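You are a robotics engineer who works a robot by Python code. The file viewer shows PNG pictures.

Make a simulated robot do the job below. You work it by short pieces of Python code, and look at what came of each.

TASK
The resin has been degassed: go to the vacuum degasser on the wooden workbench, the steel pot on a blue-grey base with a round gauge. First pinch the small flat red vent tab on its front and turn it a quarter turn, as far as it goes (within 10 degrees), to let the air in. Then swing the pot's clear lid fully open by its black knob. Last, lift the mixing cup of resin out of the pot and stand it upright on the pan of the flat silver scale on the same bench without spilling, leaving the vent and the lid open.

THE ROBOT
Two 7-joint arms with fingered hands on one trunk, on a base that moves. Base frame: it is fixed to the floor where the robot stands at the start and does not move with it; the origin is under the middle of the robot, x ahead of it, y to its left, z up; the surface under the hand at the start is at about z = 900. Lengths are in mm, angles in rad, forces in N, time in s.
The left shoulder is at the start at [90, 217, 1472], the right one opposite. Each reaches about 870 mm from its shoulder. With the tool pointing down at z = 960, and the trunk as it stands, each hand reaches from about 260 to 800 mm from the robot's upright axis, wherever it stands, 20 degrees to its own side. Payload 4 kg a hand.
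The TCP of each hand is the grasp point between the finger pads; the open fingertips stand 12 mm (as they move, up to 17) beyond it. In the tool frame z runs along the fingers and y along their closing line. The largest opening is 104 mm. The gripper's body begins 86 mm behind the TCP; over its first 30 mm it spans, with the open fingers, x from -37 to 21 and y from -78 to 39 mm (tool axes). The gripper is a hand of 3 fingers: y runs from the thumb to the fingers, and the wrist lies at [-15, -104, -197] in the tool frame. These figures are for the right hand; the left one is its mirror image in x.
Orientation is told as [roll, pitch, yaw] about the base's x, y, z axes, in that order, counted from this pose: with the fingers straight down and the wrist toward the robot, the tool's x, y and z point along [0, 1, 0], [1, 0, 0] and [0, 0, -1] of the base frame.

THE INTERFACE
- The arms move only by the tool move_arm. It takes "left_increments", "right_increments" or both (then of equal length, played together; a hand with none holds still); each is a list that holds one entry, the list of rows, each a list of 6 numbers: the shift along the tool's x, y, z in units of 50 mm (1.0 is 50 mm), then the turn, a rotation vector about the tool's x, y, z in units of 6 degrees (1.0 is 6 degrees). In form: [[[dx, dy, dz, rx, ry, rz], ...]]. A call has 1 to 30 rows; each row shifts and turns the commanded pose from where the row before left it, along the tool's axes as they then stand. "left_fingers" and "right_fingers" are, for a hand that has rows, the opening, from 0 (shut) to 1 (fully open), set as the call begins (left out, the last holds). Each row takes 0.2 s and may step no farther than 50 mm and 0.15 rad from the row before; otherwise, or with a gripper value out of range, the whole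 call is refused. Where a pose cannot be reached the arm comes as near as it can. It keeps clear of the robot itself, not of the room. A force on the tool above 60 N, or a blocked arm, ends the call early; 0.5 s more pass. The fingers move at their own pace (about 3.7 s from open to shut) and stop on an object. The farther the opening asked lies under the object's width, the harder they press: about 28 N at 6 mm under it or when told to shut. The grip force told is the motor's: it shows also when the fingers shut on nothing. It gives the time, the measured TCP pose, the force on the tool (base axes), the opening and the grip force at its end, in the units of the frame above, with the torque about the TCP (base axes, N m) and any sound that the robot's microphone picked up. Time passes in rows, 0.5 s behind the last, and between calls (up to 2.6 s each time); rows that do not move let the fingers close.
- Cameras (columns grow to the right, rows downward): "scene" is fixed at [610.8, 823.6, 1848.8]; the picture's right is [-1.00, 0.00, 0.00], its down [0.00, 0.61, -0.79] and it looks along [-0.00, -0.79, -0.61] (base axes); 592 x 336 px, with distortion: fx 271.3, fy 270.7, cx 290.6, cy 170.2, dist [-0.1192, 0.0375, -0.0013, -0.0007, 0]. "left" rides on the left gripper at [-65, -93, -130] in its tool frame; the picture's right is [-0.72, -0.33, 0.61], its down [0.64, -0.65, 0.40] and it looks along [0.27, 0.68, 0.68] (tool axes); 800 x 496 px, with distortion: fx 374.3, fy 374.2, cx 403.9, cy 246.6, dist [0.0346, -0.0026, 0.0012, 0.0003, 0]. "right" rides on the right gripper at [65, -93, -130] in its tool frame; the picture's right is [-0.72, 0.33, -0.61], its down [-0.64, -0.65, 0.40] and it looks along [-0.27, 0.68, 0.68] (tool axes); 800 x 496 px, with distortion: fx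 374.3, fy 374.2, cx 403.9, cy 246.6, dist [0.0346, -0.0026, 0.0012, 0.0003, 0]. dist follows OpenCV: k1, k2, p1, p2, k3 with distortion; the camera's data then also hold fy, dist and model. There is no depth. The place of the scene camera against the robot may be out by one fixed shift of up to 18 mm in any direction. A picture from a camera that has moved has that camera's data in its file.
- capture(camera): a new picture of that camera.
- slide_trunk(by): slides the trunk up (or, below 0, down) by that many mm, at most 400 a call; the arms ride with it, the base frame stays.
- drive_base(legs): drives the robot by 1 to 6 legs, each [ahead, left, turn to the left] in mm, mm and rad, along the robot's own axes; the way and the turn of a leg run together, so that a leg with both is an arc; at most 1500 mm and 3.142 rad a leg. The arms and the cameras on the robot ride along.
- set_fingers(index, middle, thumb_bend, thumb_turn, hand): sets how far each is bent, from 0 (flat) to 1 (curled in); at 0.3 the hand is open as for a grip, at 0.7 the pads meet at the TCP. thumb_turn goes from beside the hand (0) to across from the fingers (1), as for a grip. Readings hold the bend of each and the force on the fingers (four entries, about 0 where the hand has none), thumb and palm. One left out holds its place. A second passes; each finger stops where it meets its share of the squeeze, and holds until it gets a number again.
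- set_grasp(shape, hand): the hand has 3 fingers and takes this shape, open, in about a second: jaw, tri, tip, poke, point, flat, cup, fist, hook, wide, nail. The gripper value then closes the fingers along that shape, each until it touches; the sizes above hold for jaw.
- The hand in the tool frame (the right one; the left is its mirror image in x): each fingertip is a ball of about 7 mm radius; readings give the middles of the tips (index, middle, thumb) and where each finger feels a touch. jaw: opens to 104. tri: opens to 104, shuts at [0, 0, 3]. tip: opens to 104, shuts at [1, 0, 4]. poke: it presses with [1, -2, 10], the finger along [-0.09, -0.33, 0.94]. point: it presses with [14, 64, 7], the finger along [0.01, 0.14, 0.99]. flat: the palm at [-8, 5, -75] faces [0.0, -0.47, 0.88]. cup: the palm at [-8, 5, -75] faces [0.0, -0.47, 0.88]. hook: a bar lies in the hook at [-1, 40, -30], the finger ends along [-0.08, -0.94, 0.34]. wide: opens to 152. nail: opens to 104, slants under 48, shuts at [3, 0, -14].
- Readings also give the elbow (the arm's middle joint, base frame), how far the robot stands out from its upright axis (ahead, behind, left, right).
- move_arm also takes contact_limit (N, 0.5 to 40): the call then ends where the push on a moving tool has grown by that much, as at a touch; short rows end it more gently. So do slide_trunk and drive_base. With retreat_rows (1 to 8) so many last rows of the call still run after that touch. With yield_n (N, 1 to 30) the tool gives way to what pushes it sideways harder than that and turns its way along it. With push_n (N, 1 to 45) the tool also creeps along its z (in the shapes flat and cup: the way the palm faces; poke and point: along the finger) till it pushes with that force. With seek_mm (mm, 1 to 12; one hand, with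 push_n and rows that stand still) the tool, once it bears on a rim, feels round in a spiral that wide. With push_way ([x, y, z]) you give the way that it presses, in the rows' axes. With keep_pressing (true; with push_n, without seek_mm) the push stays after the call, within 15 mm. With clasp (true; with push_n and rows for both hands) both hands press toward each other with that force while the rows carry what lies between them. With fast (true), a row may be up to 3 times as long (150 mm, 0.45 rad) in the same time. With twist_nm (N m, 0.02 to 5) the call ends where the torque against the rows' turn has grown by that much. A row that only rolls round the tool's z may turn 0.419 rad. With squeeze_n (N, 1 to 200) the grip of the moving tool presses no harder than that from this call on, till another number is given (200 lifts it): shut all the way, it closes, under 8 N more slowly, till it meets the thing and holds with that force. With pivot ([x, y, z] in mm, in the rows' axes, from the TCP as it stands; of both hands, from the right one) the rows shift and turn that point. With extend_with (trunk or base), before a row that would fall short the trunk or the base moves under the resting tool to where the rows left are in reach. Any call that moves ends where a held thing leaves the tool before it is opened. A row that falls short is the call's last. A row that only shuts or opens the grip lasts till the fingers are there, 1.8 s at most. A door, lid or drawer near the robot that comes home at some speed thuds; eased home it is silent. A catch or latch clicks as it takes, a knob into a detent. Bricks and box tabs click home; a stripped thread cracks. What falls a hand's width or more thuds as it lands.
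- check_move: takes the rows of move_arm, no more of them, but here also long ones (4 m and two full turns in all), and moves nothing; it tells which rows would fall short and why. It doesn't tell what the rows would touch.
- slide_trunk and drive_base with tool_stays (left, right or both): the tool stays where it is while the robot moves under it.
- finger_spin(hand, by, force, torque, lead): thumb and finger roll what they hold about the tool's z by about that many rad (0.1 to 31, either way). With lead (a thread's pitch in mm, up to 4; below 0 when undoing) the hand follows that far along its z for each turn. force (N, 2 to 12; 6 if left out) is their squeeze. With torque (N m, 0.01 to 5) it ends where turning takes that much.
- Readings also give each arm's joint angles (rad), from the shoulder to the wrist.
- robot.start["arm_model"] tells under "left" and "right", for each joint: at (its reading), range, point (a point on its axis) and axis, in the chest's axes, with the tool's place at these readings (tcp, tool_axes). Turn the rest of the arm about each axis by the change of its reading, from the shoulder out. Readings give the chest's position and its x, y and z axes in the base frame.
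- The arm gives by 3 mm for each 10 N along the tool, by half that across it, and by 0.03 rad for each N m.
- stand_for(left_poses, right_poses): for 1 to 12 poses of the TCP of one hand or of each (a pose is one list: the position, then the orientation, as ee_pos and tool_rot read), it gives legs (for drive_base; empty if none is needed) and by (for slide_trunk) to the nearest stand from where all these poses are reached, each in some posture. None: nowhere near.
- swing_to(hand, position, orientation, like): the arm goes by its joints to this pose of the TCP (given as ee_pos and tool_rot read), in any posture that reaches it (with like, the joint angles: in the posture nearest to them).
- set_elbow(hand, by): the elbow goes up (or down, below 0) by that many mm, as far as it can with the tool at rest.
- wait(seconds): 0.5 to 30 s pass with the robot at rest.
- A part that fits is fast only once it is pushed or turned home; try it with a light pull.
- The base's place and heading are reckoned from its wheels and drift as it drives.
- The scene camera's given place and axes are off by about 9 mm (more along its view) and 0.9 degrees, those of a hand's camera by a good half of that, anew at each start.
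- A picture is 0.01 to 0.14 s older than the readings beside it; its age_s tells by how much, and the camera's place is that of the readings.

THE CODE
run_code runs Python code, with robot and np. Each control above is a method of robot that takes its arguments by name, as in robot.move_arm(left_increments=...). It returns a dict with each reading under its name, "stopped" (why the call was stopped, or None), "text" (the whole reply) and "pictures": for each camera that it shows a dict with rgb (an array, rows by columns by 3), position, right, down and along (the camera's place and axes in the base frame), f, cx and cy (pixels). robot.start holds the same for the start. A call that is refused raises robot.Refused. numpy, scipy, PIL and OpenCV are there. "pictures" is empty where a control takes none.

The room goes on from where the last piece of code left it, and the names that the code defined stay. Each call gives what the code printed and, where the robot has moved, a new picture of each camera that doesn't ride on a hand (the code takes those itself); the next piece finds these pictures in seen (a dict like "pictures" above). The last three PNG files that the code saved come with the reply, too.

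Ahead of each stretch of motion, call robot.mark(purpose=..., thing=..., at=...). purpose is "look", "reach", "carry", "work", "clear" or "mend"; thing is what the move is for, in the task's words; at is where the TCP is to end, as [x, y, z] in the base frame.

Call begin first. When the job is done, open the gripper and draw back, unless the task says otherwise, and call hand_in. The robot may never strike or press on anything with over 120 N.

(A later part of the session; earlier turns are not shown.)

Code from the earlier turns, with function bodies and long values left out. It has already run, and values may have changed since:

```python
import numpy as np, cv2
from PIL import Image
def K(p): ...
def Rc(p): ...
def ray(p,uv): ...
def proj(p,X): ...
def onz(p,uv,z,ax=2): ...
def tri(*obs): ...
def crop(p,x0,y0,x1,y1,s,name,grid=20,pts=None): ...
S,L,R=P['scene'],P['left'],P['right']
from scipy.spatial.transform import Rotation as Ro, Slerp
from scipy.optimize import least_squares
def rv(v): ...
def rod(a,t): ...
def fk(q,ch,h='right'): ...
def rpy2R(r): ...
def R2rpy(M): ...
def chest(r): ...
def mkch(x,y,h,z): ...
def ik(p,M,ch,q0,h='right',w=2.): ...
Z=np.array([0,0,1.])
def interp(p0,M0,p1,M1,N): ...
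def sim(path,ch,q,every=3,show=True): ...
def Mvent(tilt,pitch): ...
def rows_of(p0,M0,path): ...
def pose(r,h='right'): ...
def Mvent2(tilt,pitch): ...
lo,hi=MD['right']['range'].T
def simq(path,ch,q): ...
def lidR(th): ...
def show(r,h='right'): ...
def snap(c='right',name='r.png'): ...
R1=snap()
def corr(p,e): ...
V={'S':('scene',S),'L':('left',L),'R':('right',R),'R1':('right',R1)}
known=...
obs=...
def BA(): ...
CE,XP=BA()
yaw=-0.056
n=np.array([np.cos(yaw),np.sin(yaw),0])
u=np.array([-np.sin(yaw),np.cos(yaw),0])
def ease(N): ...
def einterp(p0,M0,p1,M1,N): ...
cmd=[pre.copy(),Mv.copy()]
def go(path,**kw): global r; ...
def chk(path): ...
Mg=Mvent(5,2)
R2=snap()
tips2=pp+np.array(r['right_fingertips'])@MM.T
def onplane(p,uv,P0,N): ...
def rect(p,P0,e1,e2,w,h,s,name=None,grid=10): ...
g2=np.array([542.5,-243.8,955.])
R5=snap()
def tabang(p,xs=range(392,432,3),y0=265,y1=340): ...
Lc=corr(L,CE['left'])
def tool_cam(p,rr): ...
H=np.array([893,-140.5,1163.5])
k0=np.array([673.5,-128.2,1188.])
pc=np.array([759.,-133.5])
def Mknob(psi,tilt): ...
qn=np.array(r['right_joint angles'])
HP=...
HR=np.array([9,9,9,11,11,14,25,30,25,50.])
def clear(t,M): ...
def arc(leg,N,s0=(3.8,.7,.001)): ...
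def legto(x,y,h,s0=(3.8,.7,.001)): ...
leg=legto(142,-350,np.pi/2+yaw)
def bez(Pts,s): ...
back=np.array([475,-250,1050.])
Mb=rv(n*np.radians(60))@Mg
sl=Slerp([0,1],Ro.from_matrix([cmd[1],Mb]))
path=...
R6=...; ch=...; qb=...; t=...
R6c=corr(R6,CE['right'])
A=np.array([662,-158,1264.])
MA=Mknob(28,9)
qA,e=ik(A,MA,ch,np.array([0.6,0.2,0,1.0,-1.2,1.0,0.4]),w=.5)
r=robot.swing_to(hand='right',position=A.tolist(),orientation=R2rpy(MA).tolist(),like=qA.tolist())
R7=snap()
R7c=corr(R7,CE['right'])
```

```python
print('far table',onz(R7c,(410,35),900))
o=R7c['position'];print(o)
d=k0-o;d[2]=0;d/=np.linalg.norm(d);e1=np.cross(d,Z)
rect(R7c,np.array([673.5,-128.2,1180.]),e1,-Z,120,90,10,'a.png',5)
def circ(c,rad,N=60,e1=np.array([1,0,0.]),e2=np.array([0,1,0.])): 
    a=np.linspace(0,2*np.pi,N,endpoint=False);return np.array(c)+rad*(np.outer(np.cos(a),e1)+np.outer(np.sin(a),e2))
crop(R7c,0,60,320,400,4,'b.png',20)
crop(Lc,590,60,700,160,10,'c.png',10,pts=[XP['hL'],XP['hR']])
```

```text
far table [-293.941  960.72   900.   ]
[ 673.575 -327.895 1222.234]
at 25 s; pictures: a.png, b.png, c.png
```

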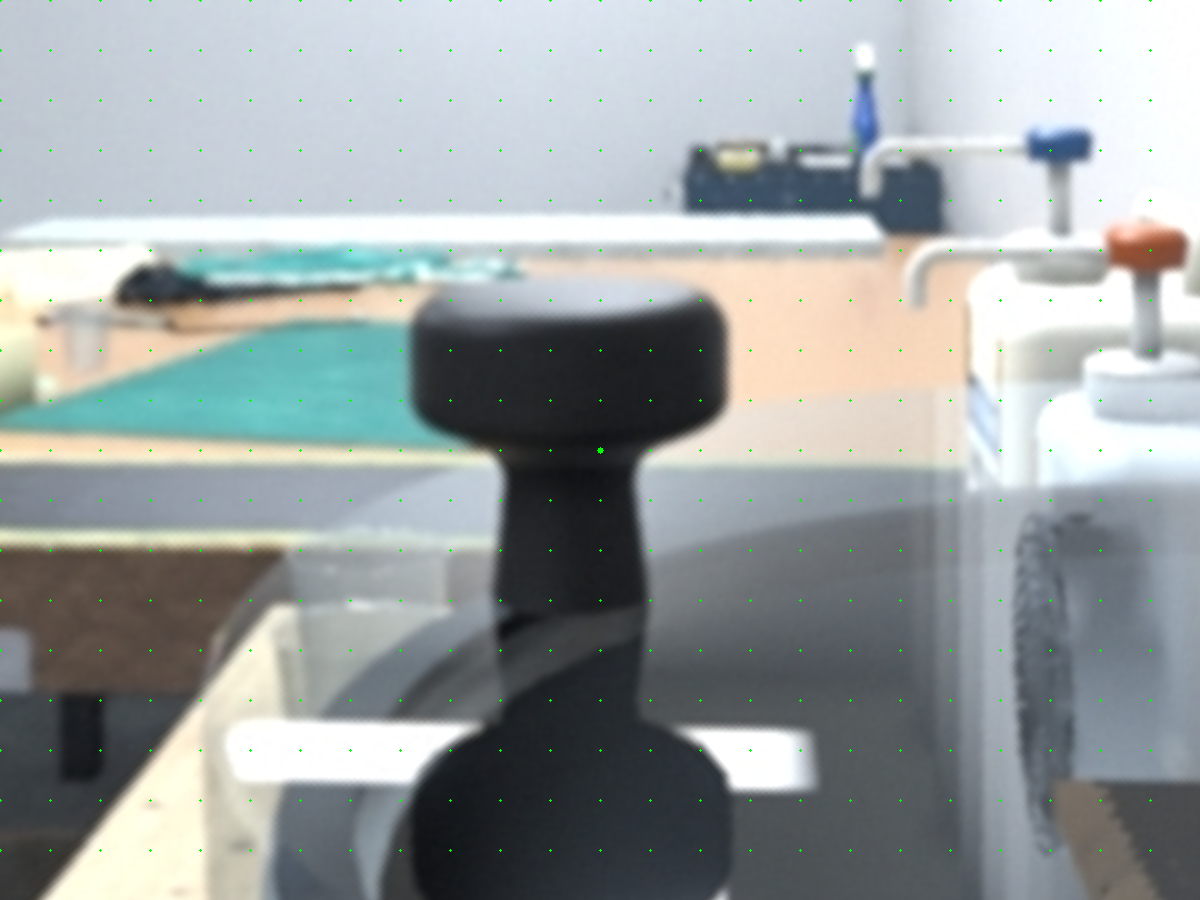

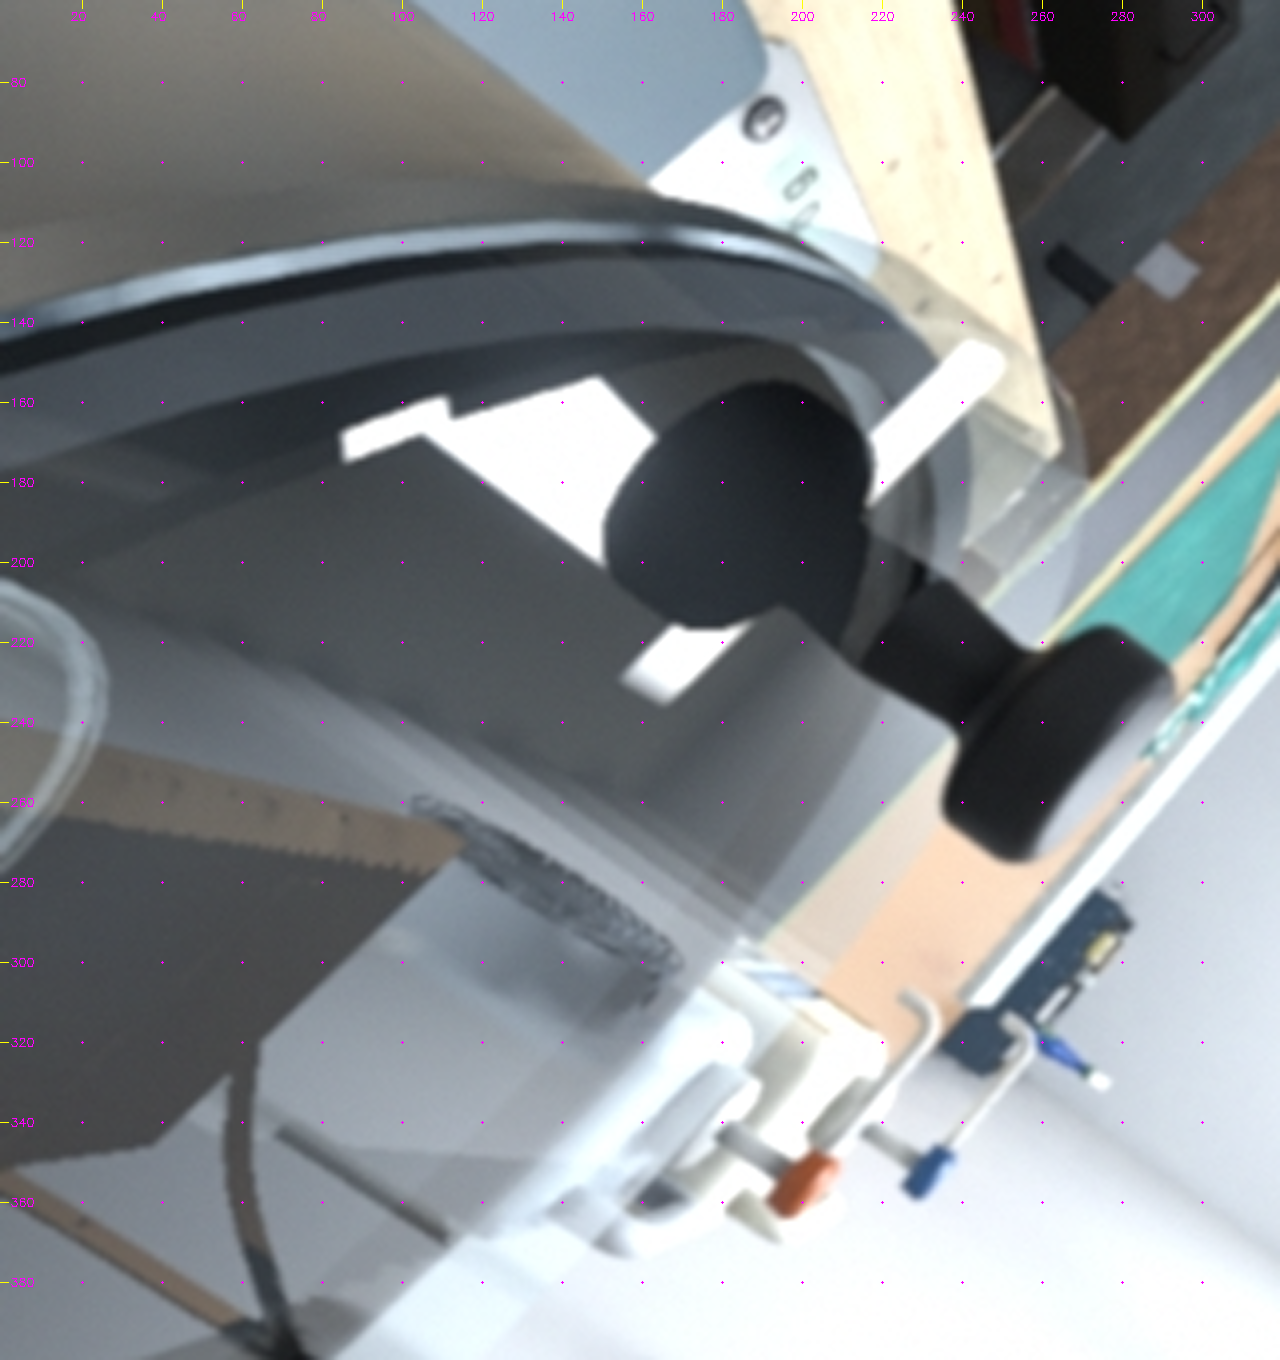

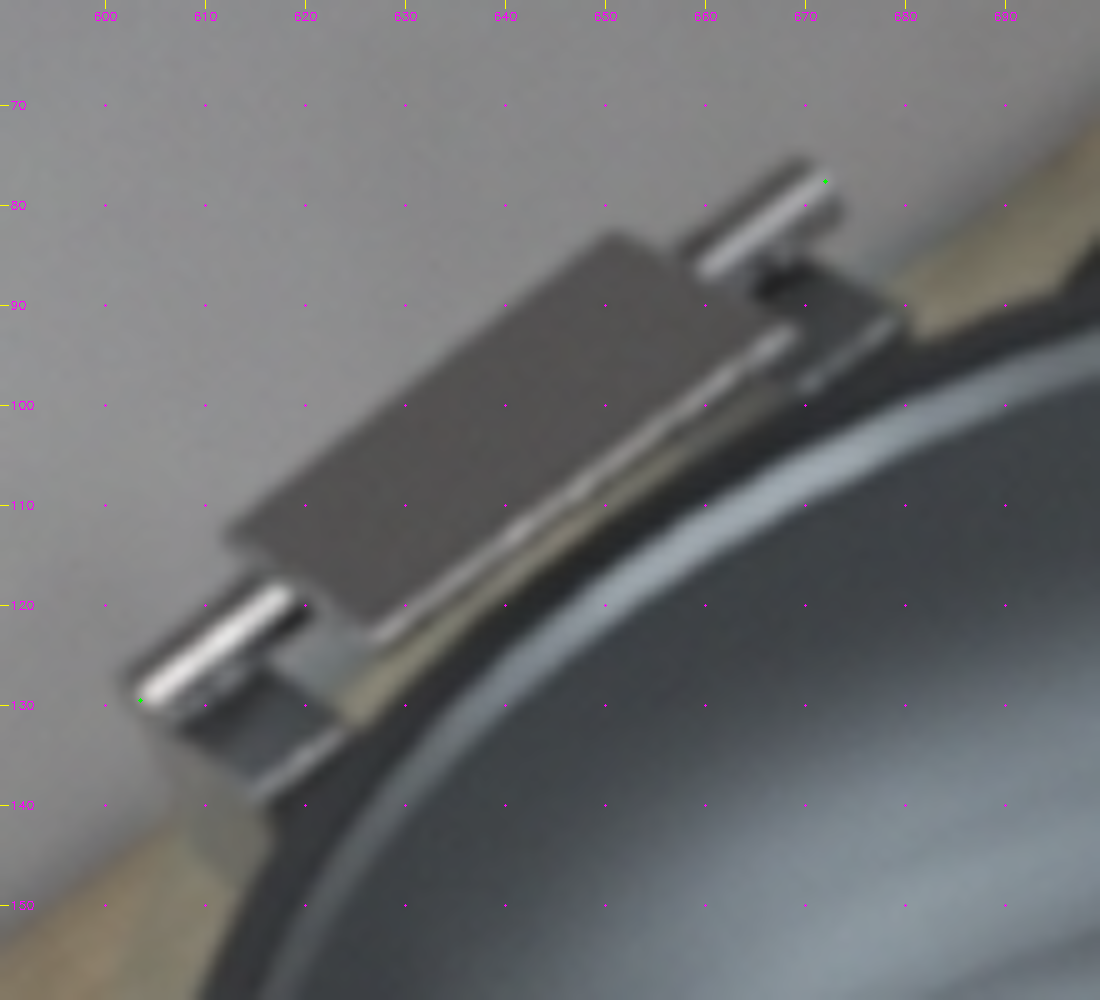

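```python
V.update({'R2':('right',R2),'R5':('right',R5),'R6':('right',R6),'R7':('right',R7)})
kt=proj(R7c,np.array([673.5,-128.2,1180.])-3.0*e1+15.3*Z)[0];print(kt)
obs['knob']['R7']=tuple(kt);obs['knob']['L']=(793,183.5)
obs['tare']['R7']=(190.3,89)
obs['pTR'].update({'R2':(362.5,212.8),'R5':(263.5,416.5),'R6':(353,282)})
obs['pBR'].update({'R5':(333.5,239.3)})
obs['plug1'].update({'R2':(203.5,267),'R6':(131,319.5)})
obs['plug2'].update({'R2':(249.5,221),'R6':(103,252)})
obs['k3'].update({'R6':(305,181.5)});obs['k4'].update({'R2':(663.5,53)})
obs['BR'].update({'R6':(221,345),'R5':(142,424)})
obs['k6']={'R5':(372.5,86),'R6':(487,179)}
obs['k7']={'R6':(507,108),'S':(319.7,174.3)}
obs['k8']={'R6':(414,115.5),'S':(306,169)}
obs['FL']['R7']=(190,79.5)
obs['pumpO']={'R7':(203.5,357),'S':(187,290.7)}
obs['pumpB']={'R7':(233.5,353.5),'L':(288,394)}
obs['hL']={'L':(603.8,129.8),'R':(267.3,167.3),'S':(223.5,160.5)};obs['hR']={'L':(671.5,78),'R':(308.8,205.8)}
for k in ('tabBF','tabTB','tabTF'): obs.pop(k,None)
known+= [('R2',tips2[0],(403,277)),('R2',tips2[1],(428,297))]
CE,XP=BA()
for k,v in XP.items(): print(k,v.round(1))
Sc,Lc=corr(S,CE['scene']),corr(L,CE['left'])
Rcc,R1c,R6c,R7c=[corr(p,CE['right']) for p in (R,R1,R6,R7)]
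def fitcirc(views,x0):
    def f(x): return [np.linalg.norm(onz(p,uv,x[2])[:2]-x[:2])-x[3] for p,uvs in views for uv in uvs]
    s=least_squares(f,x0);return s.x.round(1),np.std(s.fun).round(1)
rimR=[(148.3,225),(160,262),(190,291),(240,301.5),(275,295),(305.5,242),(295,207),(260,179),(218,168.7),(175,178.5)]
rimL=[(605.5,180),(620,218),(660,243),(715,250.5),(780,240),(620,139),(660,104),(720,80),(770,75.5)]
print('pot rim',fitcirc([(Rcc,rimR),(Lc,rimL),(R7c,[(0,139),(80,120),(150,114.5),(200,123),(235,152)])],[760,-133,1150,118]))
cupR=[(203.5,242),(210,229.5),(225,224.7),(240,228.7),(251.3,246),(246,259),(231,264.5)]
cupL=[(681,186),(687,171),(700,162),(728,156),(750,162.5),(759.5,178),(752,193),(738,202),(714,207),(692,202)]
print('cup rim',fitcirc([(Rcc,cupR),(Lc,cupL),(Sc,[(247.3,169),(250,165),(256.5,163.5),(262,164.7),(264.7,168)])],[760,-133,1102,37]))
print('cup rim w R7',fitcirc([(Rcc,cupR),(Lc,cupL),(R7c,[(0,206),(16,217),(23.5,233),(17,255),(0,275)])],[760,-133,1102,37]))
for z in (1015,1020,1025,1030): print('cup bottom',z,[round(np.linalg.norm(onz(p,uv,z)[:2]-XP['cup'][:2]),1) for p,uv in ((Rcc,(215,276.5)),(Rcc,(225,273.5)),(Rcc,(205,272)),(Lc,(720,227.5)),(Lc,(702,224)),(Lc,(740,221.5)))])
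print('lid edge',[round(np.linalg.norm(onz(p,uv,1165)[:2]-pc),1) for p,uv in ((Rcc,(222,161)),(Rcc,(312,240)),(Lc,(598.5,170)),(Lc,(780,62.5)),(R7c,(270,185)))])
```

```text
[275.204 253.313]
cost 42.419051658396945 211 [  6.428   9.093  22.272   3.751   5.796  -2.125  -6.234   7.392  -2.345   3.207  -0.753  -0.637   0.972  -0.352  -2.199  -3.939   7.285  -4.19  898.826]
FL [ 586.1   42.2 1010.3]
BL [ 916.9   22.8 1010.7]
FR [ 566.9 -288.8 1010. ]
BR [ 899.4 -307.3 1009.1]
pTR [ 562.1 -282.2 1003.5]
pBR [ 562.8 -282.4  918.1]
plug1 [1046.  -410.5 1067.9]
plug2 [1038.7 -524.9 1067.8]
cab [ 608.6 -594.6  909.7]
knob [ 671.7 -128.  1195.9]
hL [ 887.6  -90.8 1172.7]
hR [ 888.2 -190.5 1164.9]
cup [ 758.5 -133.8 1102.7]
stick [ 833.4   24.5 1074.6]
k1 [693.8 100.6 898.8]
k2 [ 520.5 -190.2  898.8]
k3 [ 714.7 -435.3  898.7]
k4 [ 438.8 -528.6  899. ]
sw [577.1 -20.9 964.9]
tare [557.5 223.5 917.1]
logo [737.3 268.4 914.2]
k5 [796.3 249.8 898.8]
ring [800.3 374.6 898.8]
k6 [ 491.  -308.   894.2]
k7 [ 449.9 -342.3  896. ]
k8 [ 523.5 -390.8  895.9]
pumpO [ 887.8  458.9 1140.2]
pumpB [ 893.1  628.7 1168.9]
pot rim (array([ 762.3, -134.4, 1148.9,  119.2]), np.float64(1.2))
cup rim (array([ 761.9, -133.6, 1099.9,   37.6]), np.float64(0.5))
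cup rim w R7 (array([ 762.3, -134. , 1098.7,   37.7]), np.float64(0.6))
cup bottom 1015 [np.float64(23.5), np.float64(25.2), np.float64(21.2), np.float64(23.1), np.float64(27.8), np.float64(22.9)]
cup bottom 1020 [np.float64(25.4), np.float64(25.6), np.float64(23.4), np.float64(25.5), np.float64(29.1), np.float64(24.6)]
cup bottom 1025 [np.float64(27.3), np.float64(26.2), np.float64(25.7), np.float64(27.9), np.float64(30.5), np.float64(26.5)]
cup bottom 1030 [np.float64(29.4), np.float64(27.1), np.float64(28.0), np.float64(30.3), np.float64(32.0), np.float64(28.4)]
lid edge [np.float64(125.2), np.float64(123.3), np.float64(124.2), np.float64(125.1), np.float64(121.0)]
at 25 s; pictures: none, as the robot has not moved
```

```python
pc=np.array([762.2,-134.]);H=np.array([895,-141.5,1162.]);k0=np.array([671.7,-128.5,1189.])
leg=[float(v) for v in legto(170,-360,np.pi/2+yaw)];print(leg)
q=np.array(r['right_joint angles']);ok=True
for i,(x,y,h) in enumerate(arc(leg,20)):
    c2=mkch(x,y,h,1444.7);q,e=ik(A,MA,c2,q);ok&=e<1
    cr=np.array([x,y,0])+rv([0,0,h])@[304,-242,0];gap=(np.array([420,-230,0])-cr)@n;ok&=gap>-10
    if i%2: print('   base',round(x),round(y),round(h,2),'gap',round(gap),q.round(2),round(e,1),fk(q,c2)[2][3].round())
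if ok:
    robot.mark(purpose='reach',thing="lid's black knob",at=A.tolist())
    r=robot.drive_base(legs=[leg],tool_stays='right')
    show(r);r8=r;R8=snap();R8c=corr(R8,CE['right'])
```

```text
[-140.24864707857773, -414.69233796004454, 1.5137963267948966]
   base -7 -42 0.15 gap 89 [ 0.78  0.99 -0.7   1.12 -0.49  1.35 -0.01] 0.0 [ 338. -447. 1346.]
   base -11 -85 0.3 gap 69 [ 0.6   1.15 -0.63  1.3  -0.41  1.21 -0.03] 0.0 [ 351. -488. 1354.]
   base -9 -129 0.46 gap 50 [ 0.38  1.3  -0.51  1.46 -0.3   1.08 -0.07] 0.0 [ 370. -525. 1371.]
   base 0 -172 0.61 gap 34 [ 0.08  1.44 -0.33  1.61 -0.15  0.95 -0.17] 0.0 [ 395. -554. 1397.]
   base 15 -213 0.76 gap 20 [-0.36  1.5  -0.01  1.74 -0.02  0.84 -0.29] 0.0 [ 423. -576. 1422.]
   base 36 -251 0.91 gap 10 [-0.72  1.32  0.37  1.87 -0.17  0.76 -0.19] 0.0 [ 436. -600. 1402.]
   base 63 -285 1.06 gap 2 [-0.81  0.98  0.6   2.01 -0.57  0.77  0.12] 0.0 [ 432. -611. 1340.]
   base 95 -316 1.21 gap -2 [-0.76  0.57  0.8   2.15 -0.98  0.94  0.43] 0.0 [ 413. -586. 1259.]
   base 131 -341 1.36 gap -2 [-0.69  0.22  1.02  2.28 -1.18  1.17  0.57] 0.0 [ 395. -537. 1203.]
   base 170 -360 1.51 gap 0 [-0.68 -0.03  1.21  2.38 -1.21  1.28  0.58] 0.1 [ 384. -507. 1189.]
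stopped None t 30.2
  ee_pos [660.7, -161.1, 1262.9]
  tool_rot [-1.431, 0.071, 2.6]
  contact_force [-0.4, 0.1, -0.3]
  torque [-0.01, 0.0, -0.01]
  finger_gap 30.2
  gripper_force 0.0
  bend [0.59, 0.59, 0.58, 1.0]
  finger forces [0.0, 0.0, 0.1, 0.1, 0.0, 0.1]
  fingertips [[5.8, 22.2, 3.5], [-10.8, 22.1, 4.7], [-0.8, -23.0, 2.7]]
  joint angles [0.021, 1.396, -0.225, 1.623, -0.244, 0.951, -0.099]
  elbow [384.5, -558.9, 1384.4]
 base [-3.6, -175.3, 0.611] chest [-1.0, -173.7, 1444.9]
  ['cut short: leg 1'] []
at 30 s; pictures: scene, r.png
```

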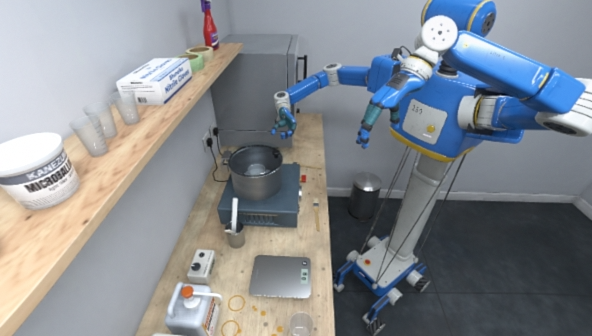

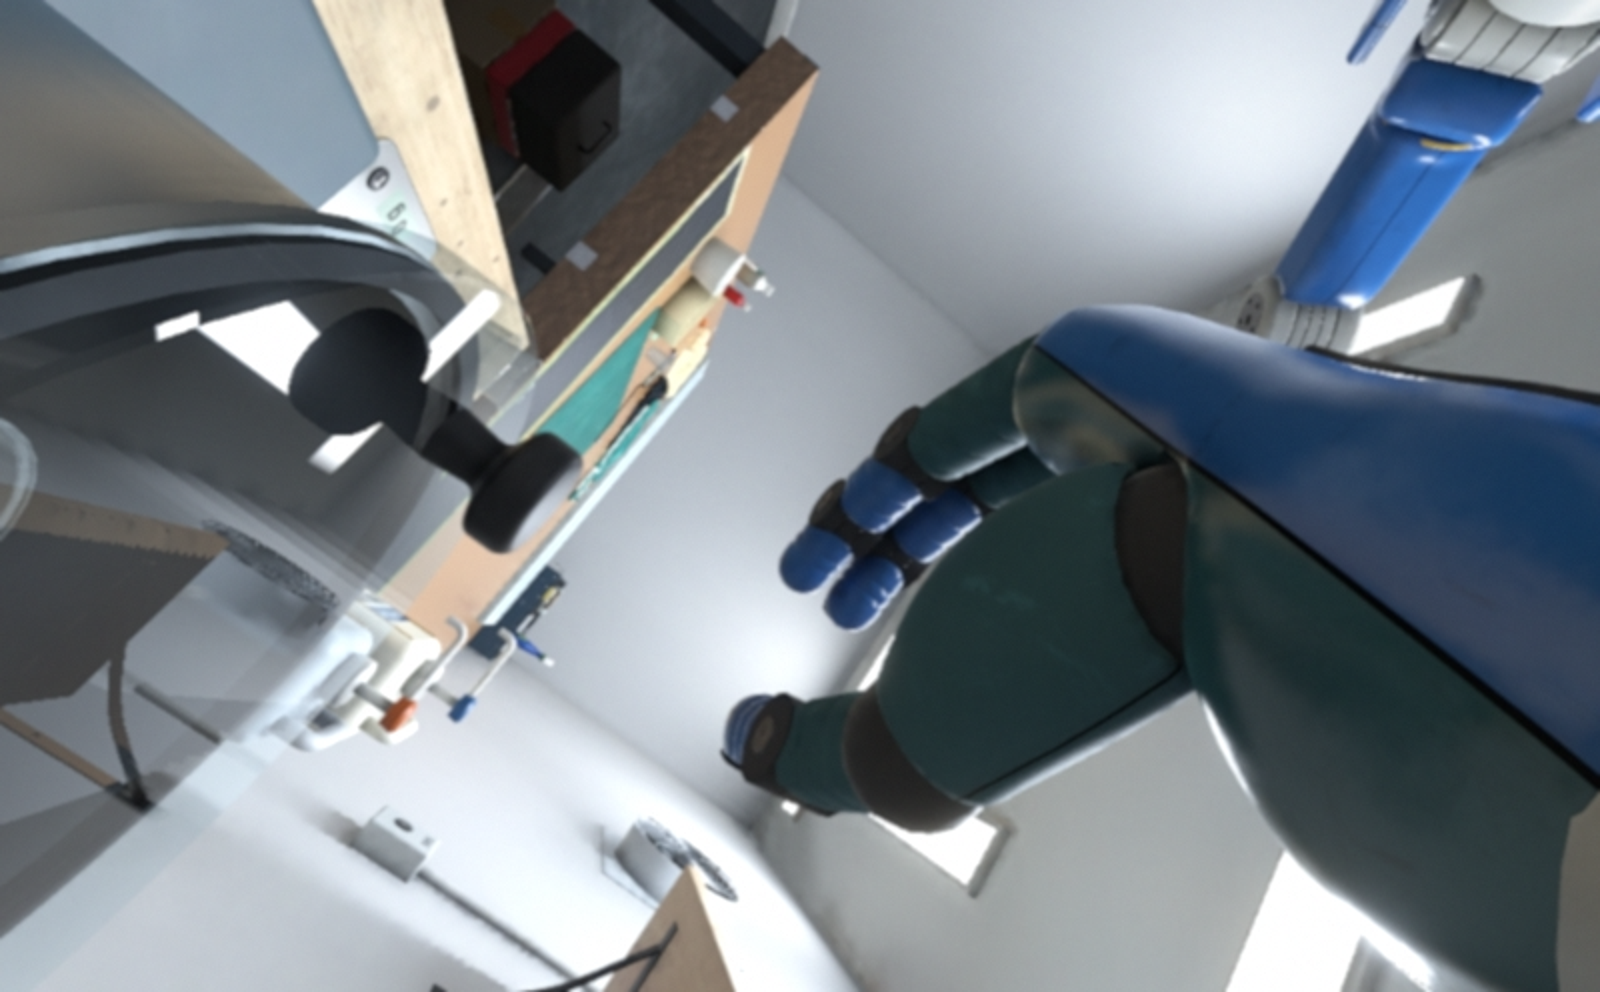

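```python
print(r['text'])
S8=corr(seen['scene'],CE['scene'])
crop(S8,300,170,460,336,6,'a.png',20)
crop(S8,250,20,420,150,6,'b.png',20)
for uv in ((339,286),(374,326),(421,284)): print(onz(S8,uv,45))
R2c=corr(R2,CE['right']);print('handle',tri((R2c,(538,1)),(S8,(298,82))),tri((R2c,(538,1)),(S8,(297.5,110))))
```

```text
time: 30.2
left_ee_pos: [410.1, 274.4, 1520.0]
left_tool_rot: [0.001, 0.001, 0.606]
left_contact_force: [-0.4, 0.2, -0.6]
left_torque: [-0.01, 0.03, 0.0]
left_finger_gap: 103.6
left_gripper_force: 0.1
left_shape: jaw
left_bend: [0.3, 0.3, 0.3, 0.97]
left_finger forces: [0.1, 0.0, 0.1, 0.0, 0.0, 0.1]
left_fingertips: [[-5.6, 57.7, 3.1], [10.8, 58.7, 3.6], [-0.7, -59.1, 1.7]]
left_joint angles: [1.894, 1.131, -1.236, 1.669, 1.517, -1.497, 0.974]
left_elbow: [26.3, 331.4, 1617.8]
right_ee_pos: [660.7, -161.1, 1262.9]
right_tool_rot: [-1.431, 0.071, 2.6]
right_contact_force: [-0.4, 0.1, -0.3]
right_torque: [-0.01, 0.0, -0.01]
right_finger_gap: 30.2
right_gripper_force: 0.0
right_shape: jaw
right_bend: [0.59, 0.59, 0.58, 1.0]
right_finger forces: [0.0, 0.0, 0.1, 0.1, 0.0, 0.1]
right_fingertips: [[5.8, 22.2, 3.5], [-10.8, 22.1, 4.7], [-0.8, -23.0, 2.7]]
right_joint angles: [0.021, 1.396, -0.225, 1.623, -0.244, 0.951, -0.099]
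right_elbow: [384.5, -558.9, 1384.4]
trunk travel left (down, up): [-860.0, 80.0]
robot x, y, heading: [-3.6, -175.3, 0.611]
stands out: [673.0, 317.0, 465.0, 613.0]
chest position: [-1.0, -173.7, 1444.9]
chest axes: [[0.8225, 0.5687, -0.002], [-0.5687, 0.8225, 0.0016], [0.0026, -0.0002, 1.0]]
cut short: leg 1
[ 274.961 -146.305   45.   ]
[ 86.941 136.173  45.   ]
[-317.238 -140.46    45.   ]
handle (array([  605.2, -1439.4,   965.3]), [76.9, 76.9]) (array([ 569.6, -998.2,  961.9]), [11.0, 11.0])
at 30 s; pictures: a.png, b.png
```

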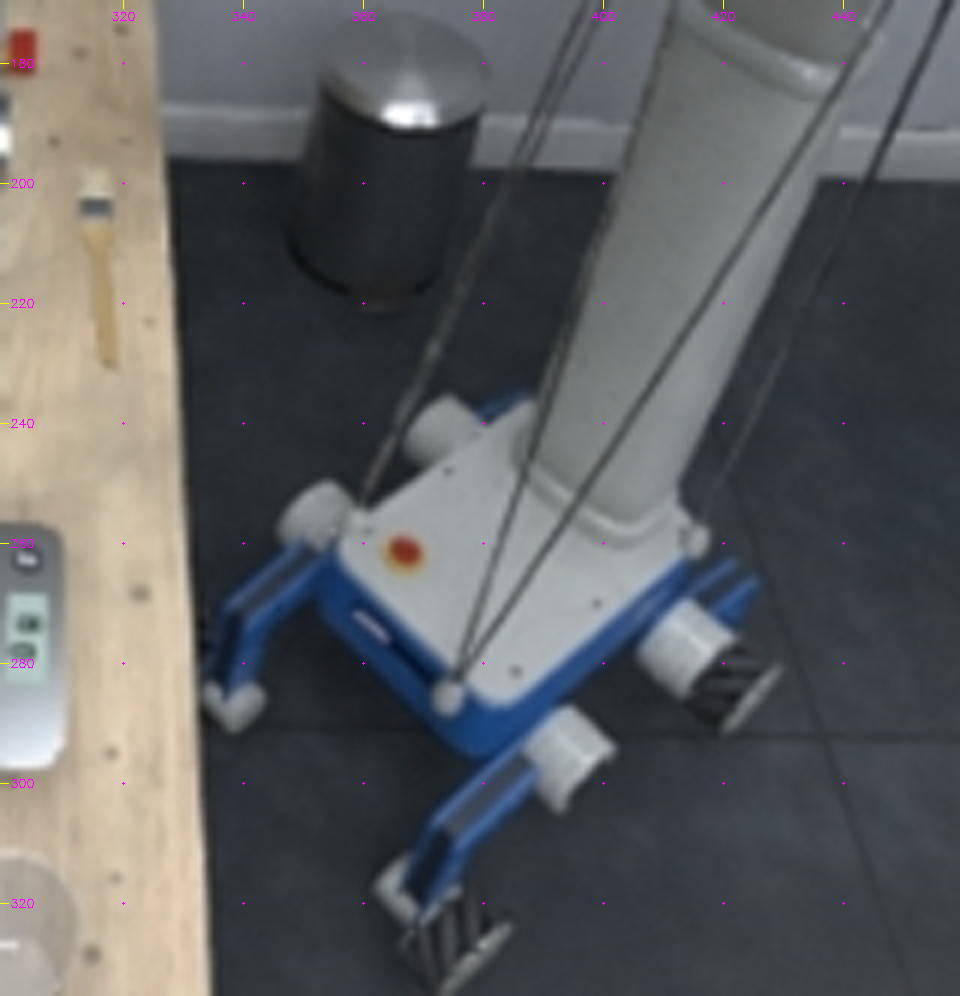

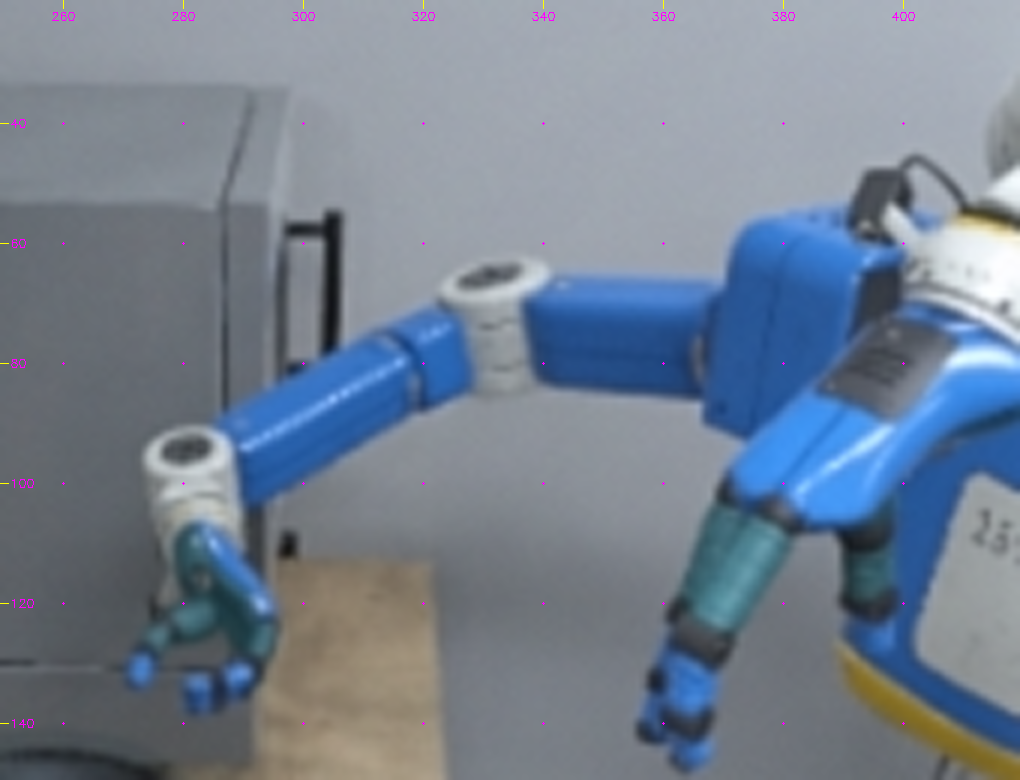

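```python
b=np.array(r['robot x, y, heading'])
for uv,z in (((379,329),50),((384.5,323.7),50),((373,335),50),((424.5,286),50),((429.5,280.5),50),((420,291.5),50),((338.5,288),50),((365.5,319),50)):
    print(uv,(rv([0,0,-b[2]])@(onz(S8,uv,z)-[b[0],b[1],0])).round())
ch=chest(r);qn=np.array(r['right_joint angles'])
def ik_el(p,M,ch,q0,zel):
    def f(q):
        t,Q,pts=fk(q,ch);return np.r_[t-p,200*Ro.from_matrix(Q@M.T).as_rotvec(),.5*(q-q0),.2*(pts[3][2]-zel)]
    return least_squares(f,q0,bounds=(lo,hi)).x
leg=legto(150,-360,np.pi/2+yaw,b);print(leg)
for by in (-150,-100,150,200):
    q=qn
    for s in np.linspace(0,1,6)[1:]: q=ik_el(A,MA,ch,q,1384+by*s)
    print(by,q.round(2),fk(q,ch)[2][3].round())
    for i,(x,y,h) in enumerate(arc(leg,12,b)):
        c2=mkch(x,y,h,1444.7);q,e=ik(A,MA,c2,q)
        if i%3==2: print('   base',round(x),round(y),round(h,2),q.round(2),round(e,1),fk(q,c2)[2][3].round())
Mk=Mknob(25,6)
poses=[list(H+lidR(t)@(k0-H))+list(R2rpy(lidR(t)@Mk)) for t in (0,30,60,90,105)]
print(robot.stand_for(right_poses=[[float(v) for v in p] for p in poses])['text'])
```

```text
(379, 329) [244. 236.  50.]
(384.5, 323.7) [191. 235.  50.]
(373, 335) [301. 238.  50.]
(424.5, 286) [-240.  234.   50.]
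(429.5, 280.5) [-307.  231.   50.]
(420, 291.5) [-179.  240.   50.]
(338.5, 288) [ 260. -125.   50.]
(365.5, 319) [266. 140.  50.]
[np.float64(-89.70508677267674), np.float64(-231.84907219387196), np.float64(0.9037963267948965)]
-150 [ 0.08  0.81  0.31  1.6  -1.05  1.32  0.4 ] [ 358. -486. 1234.]
   base 18 -233 0.84 [-0.24  0.8   0.52  1.8  -1.02  1.17  0.43] 0.0 [ 377. -528. 1236.]
   base 52 -285 1.06 [-0.49  0.63  0.75  1.99 -1.08  1.12  0.49] 0.0 [ 391. -545. 1225.]
   base 97 -328 1.29 [-0.59  0.33  1.    2.17 -1.19  1.21  0.58] 0.0 [ 391. -525. 1196.]
   base 150 -360 1.51 [-0.63  0.01  1.24  2.32 -1.22  1.31  0.59] 0.0 [ 382. -497. 1183.]
-100 [ 0.02  1.03  0.12  1.6  -0.79  1.14  0.26] [ 367. -527. 1284.]
   base 18 -233 0.84 [-0.35  0.99  0.41  1.79 -0.79  1.    0.28] 0.0 [ 390. -563. 1286.]
   base 52 -285 1.06 [-0.59  0.75  0.69  1.98 -0.93  0.99  0.4 ] 0.0 [ 402. -574. 1262.]
   base 97 -328 1.29 [-0.63  0.36  0.97  2.17 -1.16  1.16  0.55] 0.0 [ 394. -539. 1207.]
   base 150 -360 1.51 [-0.64  0.02  1.24  2.32 -1.22  1.3   0.59] 0.0 [ 383. -500. 1184.]
150 [ 1.55  1.62 -2.29  1.62  0.64  1.09 -0.79] [ 446. -492. 1534.]
   base 18 -233 0.84 [ 1.03  1.92 -1.82  1.83  0.66  0.97 -0.86] 0.0 [ 473. -523. 1539.]
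   base 52 -285 1.06 [ 0.74  2.13 -1.76  2.02  0.89  1.02 -1.11] 0.0 [ 520. -502. 1580.]
   base 97 -328 1.29 [ 0.43  2.27 -1.77  2.18  1.13  1.21 -1.37] 0.0 [ 576. -438. 1621.]
   base 150 -360 1.51 [ 0.11  2.29 -1.85  2.32  1.27  1.51 -1.61] 0.1 [ 637. -339. 1633.]
200 [ 1.74  1.55 -2.57  1.61  0.76  1.15 -0.87] [ 455. -472. 1552.]
   base 18 -233 0.84 [ 1.07  1.92 -1.85  1.83  0.66  0.97 -0.86] 0.0 [ 473. -523. 1539.]
   base 52 -285 1.06 [ 0.76  2.13 -1.77  2.02  0.89  1.02 -1.1 ] 0.0 [ 520. -503. 1579.]
   base 97 -328 1.29 [ 0.43  2.27 -1.78  2.18  1.13  1.21 -1.37] 0.0 [ 576. -438. 1620.]
   base 150 -360 1.51 [ 0.11  2.29 -1.85  2.32  1.27  1.51 -1.61] 0.1 [ 637. -339. 1633.]
legs: None
by: None
at 30 s; pictures: scene
```

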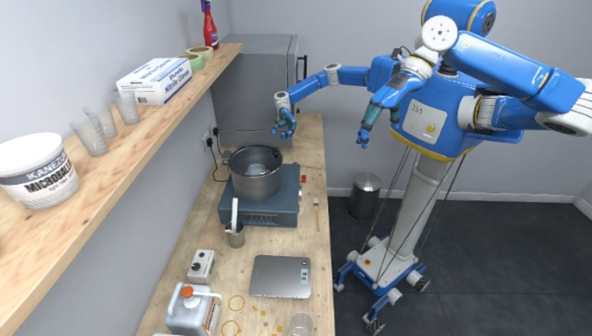

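```python
robot.mark(purpose='reach',thing="lid's black knob",at=A.tolist())
r=robot.set_elbow(hand='right',by=-100);show(r)
leg=[float(v)/2 for v in legto(168,-360,np.pi/2+yaw,np.array(r['robot x, y, heading']))];print(leg)
r=robot.drive_base(legs=[leg,leg],tool_stays='right')
show(r);print(r['chest axes']);r9=r;R9=snap();R9c=corr(R9,CE['right'])
```

```text
stopped None t 31.5
  ee_pos [661.2, -160.5, 1263.8]
  tool_rot [-1.428, 0.072, 2.601]
  contact_force [0.2, -0.5, -0.2]
  torque [0.01, 0.01, -0.03]
  finger_gap 30.2
  gripper_force 0.2
  bend [0.59, 0.59, 0.58, 1.0]
  finger forces [0.1, 0.1, 0.0, 0.0, 0.0, 0.0]
  fingertips [[5.8, 22.2, 3.5], [-10.8, 22.1, 4.7], [-0.8, -23.0, 2.7]]
  joint angles [0.002, 1.011, 0.162, 1.623, -0.812, 1.148, 0.286]
  elbow [359.3, -527.8, 1277.7]
 base [-3.7, -175.3, 0.609] chest [-0.3, -173.9, 1445.7]
  [] []
[-40.17971467034787, -124.16705253403795, 0.45289816339744826]
stopped None t 39.7
  ee_pos [660.7, -164.6, 1264.2]
  tool_rot [-1.424, 0.074, 2.598]
  contact_force [-0.3, 0.0, -0.3]
  torque [0.05, 0.0, 0.02]
  finger_gap 30.2
  gripper_force 0.0
  bend [0.59, 0.59, 0.58, 1.0]
  finger forces [0.0, 0.0, 0.0, 0.1, 0.0, 0.0]
  fingertips [[5.8, 22.2, 3.5], [-10.8, 22.1, 4.7], [-0.8, -23.0, 2.7]]
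  joint angles [-1.162, 0.267, 0.869, 2.365, -0.806, 0.801, 0.234]
  elbow [422.9, -618.4, 1321.0]
 base [166.3, -364.9, 1.505] chest [164.9, -359.7, 1445.1]
  [] []
[[0.0694, 0.9976, -0.0009], [-0.9976, 0.0694, 0.0008], [0.0009, 0.0009, 1.0]]
at 40 s; pictures: scene, r.png
```

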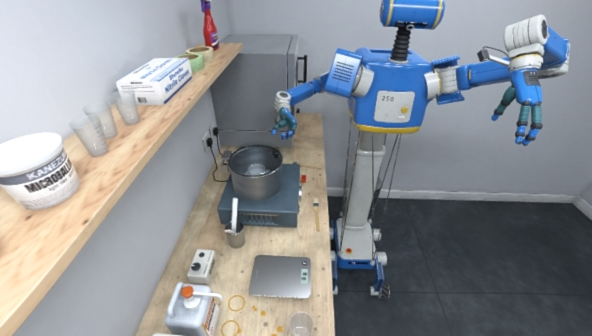

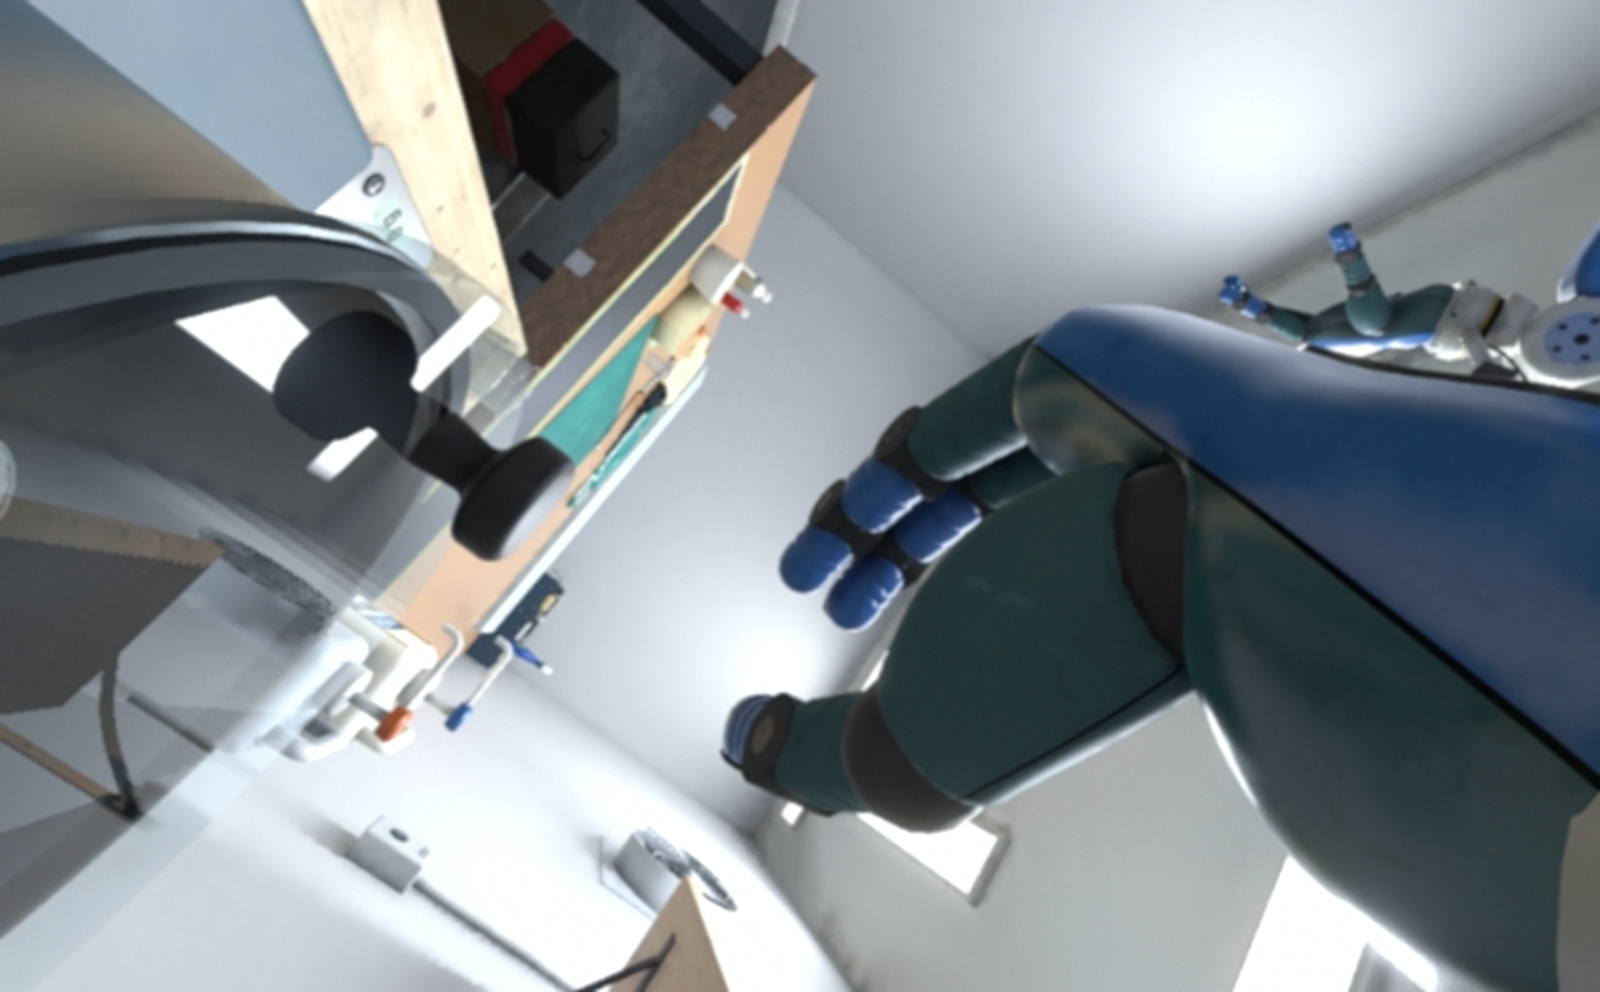

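```python
def match(p0,p1,uv,guess,hw=9,sr=12):
    g0=cv2.cvtColor(p0['rgb'],cv2.COLOR_RGB2GRAY);g1=cv2.cvtColor(p1['rgb'],cv2.COLOR_RGB2GRAY)
    x,y=int(round(uv[0])),int(round(uv[1]));gx,gy=int(round(guess[0])),int(round(guess[1]))
    T=cv2.resize(g0[y-hw:y+hw+1,x-hw:x+hw+1],None,fx=4,fy=4,interpolation=cv2.INTER_CUBIC);I=cv2.resize(g1[gy-hw-sr:gy+hw+sr+1,gx-hw-sr:gx+hw+sr+1],None,fx=4,fy=4,interpolation=cv2.INTER_CUBIC)
    m=cv2.matchTemplate(I,T,cv2.TM_CCOEFF_NORMED);_,v,_,l=cv2.minMaxLoc(m)
    return np.array([gx-sr+l[0]/4+uv[0]-x,gy-sr+l[1]/4+uv[1]-y]),v
feats=[((190.3,89),XP['tare'][1]),((190,79.5),42),((203.5,357),459),((233.5,353.5),629),((409,35),960),((362,54),960),((291,127),960),((264,172),720),((368,148),1900),((211,436),1200),((486,446),2500),((256,274),-128.5),((277,217),-128.5)]
D=[]
for uv,y in feats:
    X=onz(R7c,uv,y,1);m,v=match(R7,R9,uv,np.array(uv)+[-4,3]);print(uv,m-uv,round(v,2));
    if v>0.75: D.append((X,m))
def Tw(X,x): return (np.array(X)-k0)@rv([0,0,x[3]]).T+k0+x[:3]
s=least_squares(lambda x:np.concatenate([proj(corr(R9c,np.r_[0,0,0,Rc(R9c)@[x[4],x[5],0]]),Tw(X,x))[0]-m for X,m in D]+[[x[2]/.7,x[4]/.003,x[5]/.003]]),np.zeros(6),loss='soft_l1',x_scale=[1,1,1,.003,.003,.003])
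print(s.x,s.fun.round(1));DR=s.x
k1=Tw(k0,DR);d=k1-R9c['position'];d[2]=0;d/=np.linalg.norm(d);e1=np.cross(d,Z)
d7=k0-R7c['position'];d7[2]=0;d7/=np.linalg.norm(d7)
Image.fromarray(np.hstack([rect(R7c,k0,np.cross(d7,Z),-Z,60,70,12,None,5),rect(R9c,k1,e1,-Z,60,70,12,None,5)])).save('a.png')
rim=circ([762.3,-134.4,1148.9],119.2,120);cupc=circ([762.3,-134,1098.7],37.7)
crop(R9c,0,60,320,400,3,'b.png',20,pts=Tw(np.vstack([rim,cupc]),DR));crop(R7c,0,60,320,400,3,'c.png',20,pts=np.vstack([rim,cupc]))
```

```text
(190.3, 89) [-4.25  2.75] 0.92
(190, 79.5) [-4.25  2.5 ] 0.87
(203.5, 357) [-4.    5.75] 0.99
(233.5, 353.5) [-3.25  5.5 ] 0.99
(409, 35) [-1.75  4.  ] 1.0
(362, 54) [-1.75  4.  ] 0.99
(291, 127) [-1.75  3.75] 1.0
(264, 172) [-2.    3.75] 0.99
(368, 148) [-1.5   3.75] 0.99
(211, 436) [-3.5   6.75] 0.99
(486, 446) [0.5 5.5] 0.99
(256, 274) [-9.    4.75] 0.99
(277, 217) [-7.25  2.5 ] 0.94
[  1.241 -10.859  -0.015  -0.019   0.001   0.001] [ 0.3  0.2 -1.3 -0.5 -0.   0.   0.1 -0.1 -0.   0.3  0.1  0.1 -0.   0.1 -0.2  0.   0.1  0.2  0.4 -0.2 -0.5 -0.3  0.6 -0.1 -0.2  0.3 -0.   0.4  0.4]
at 40 s; pictures: a.png, b.png, c.png
```

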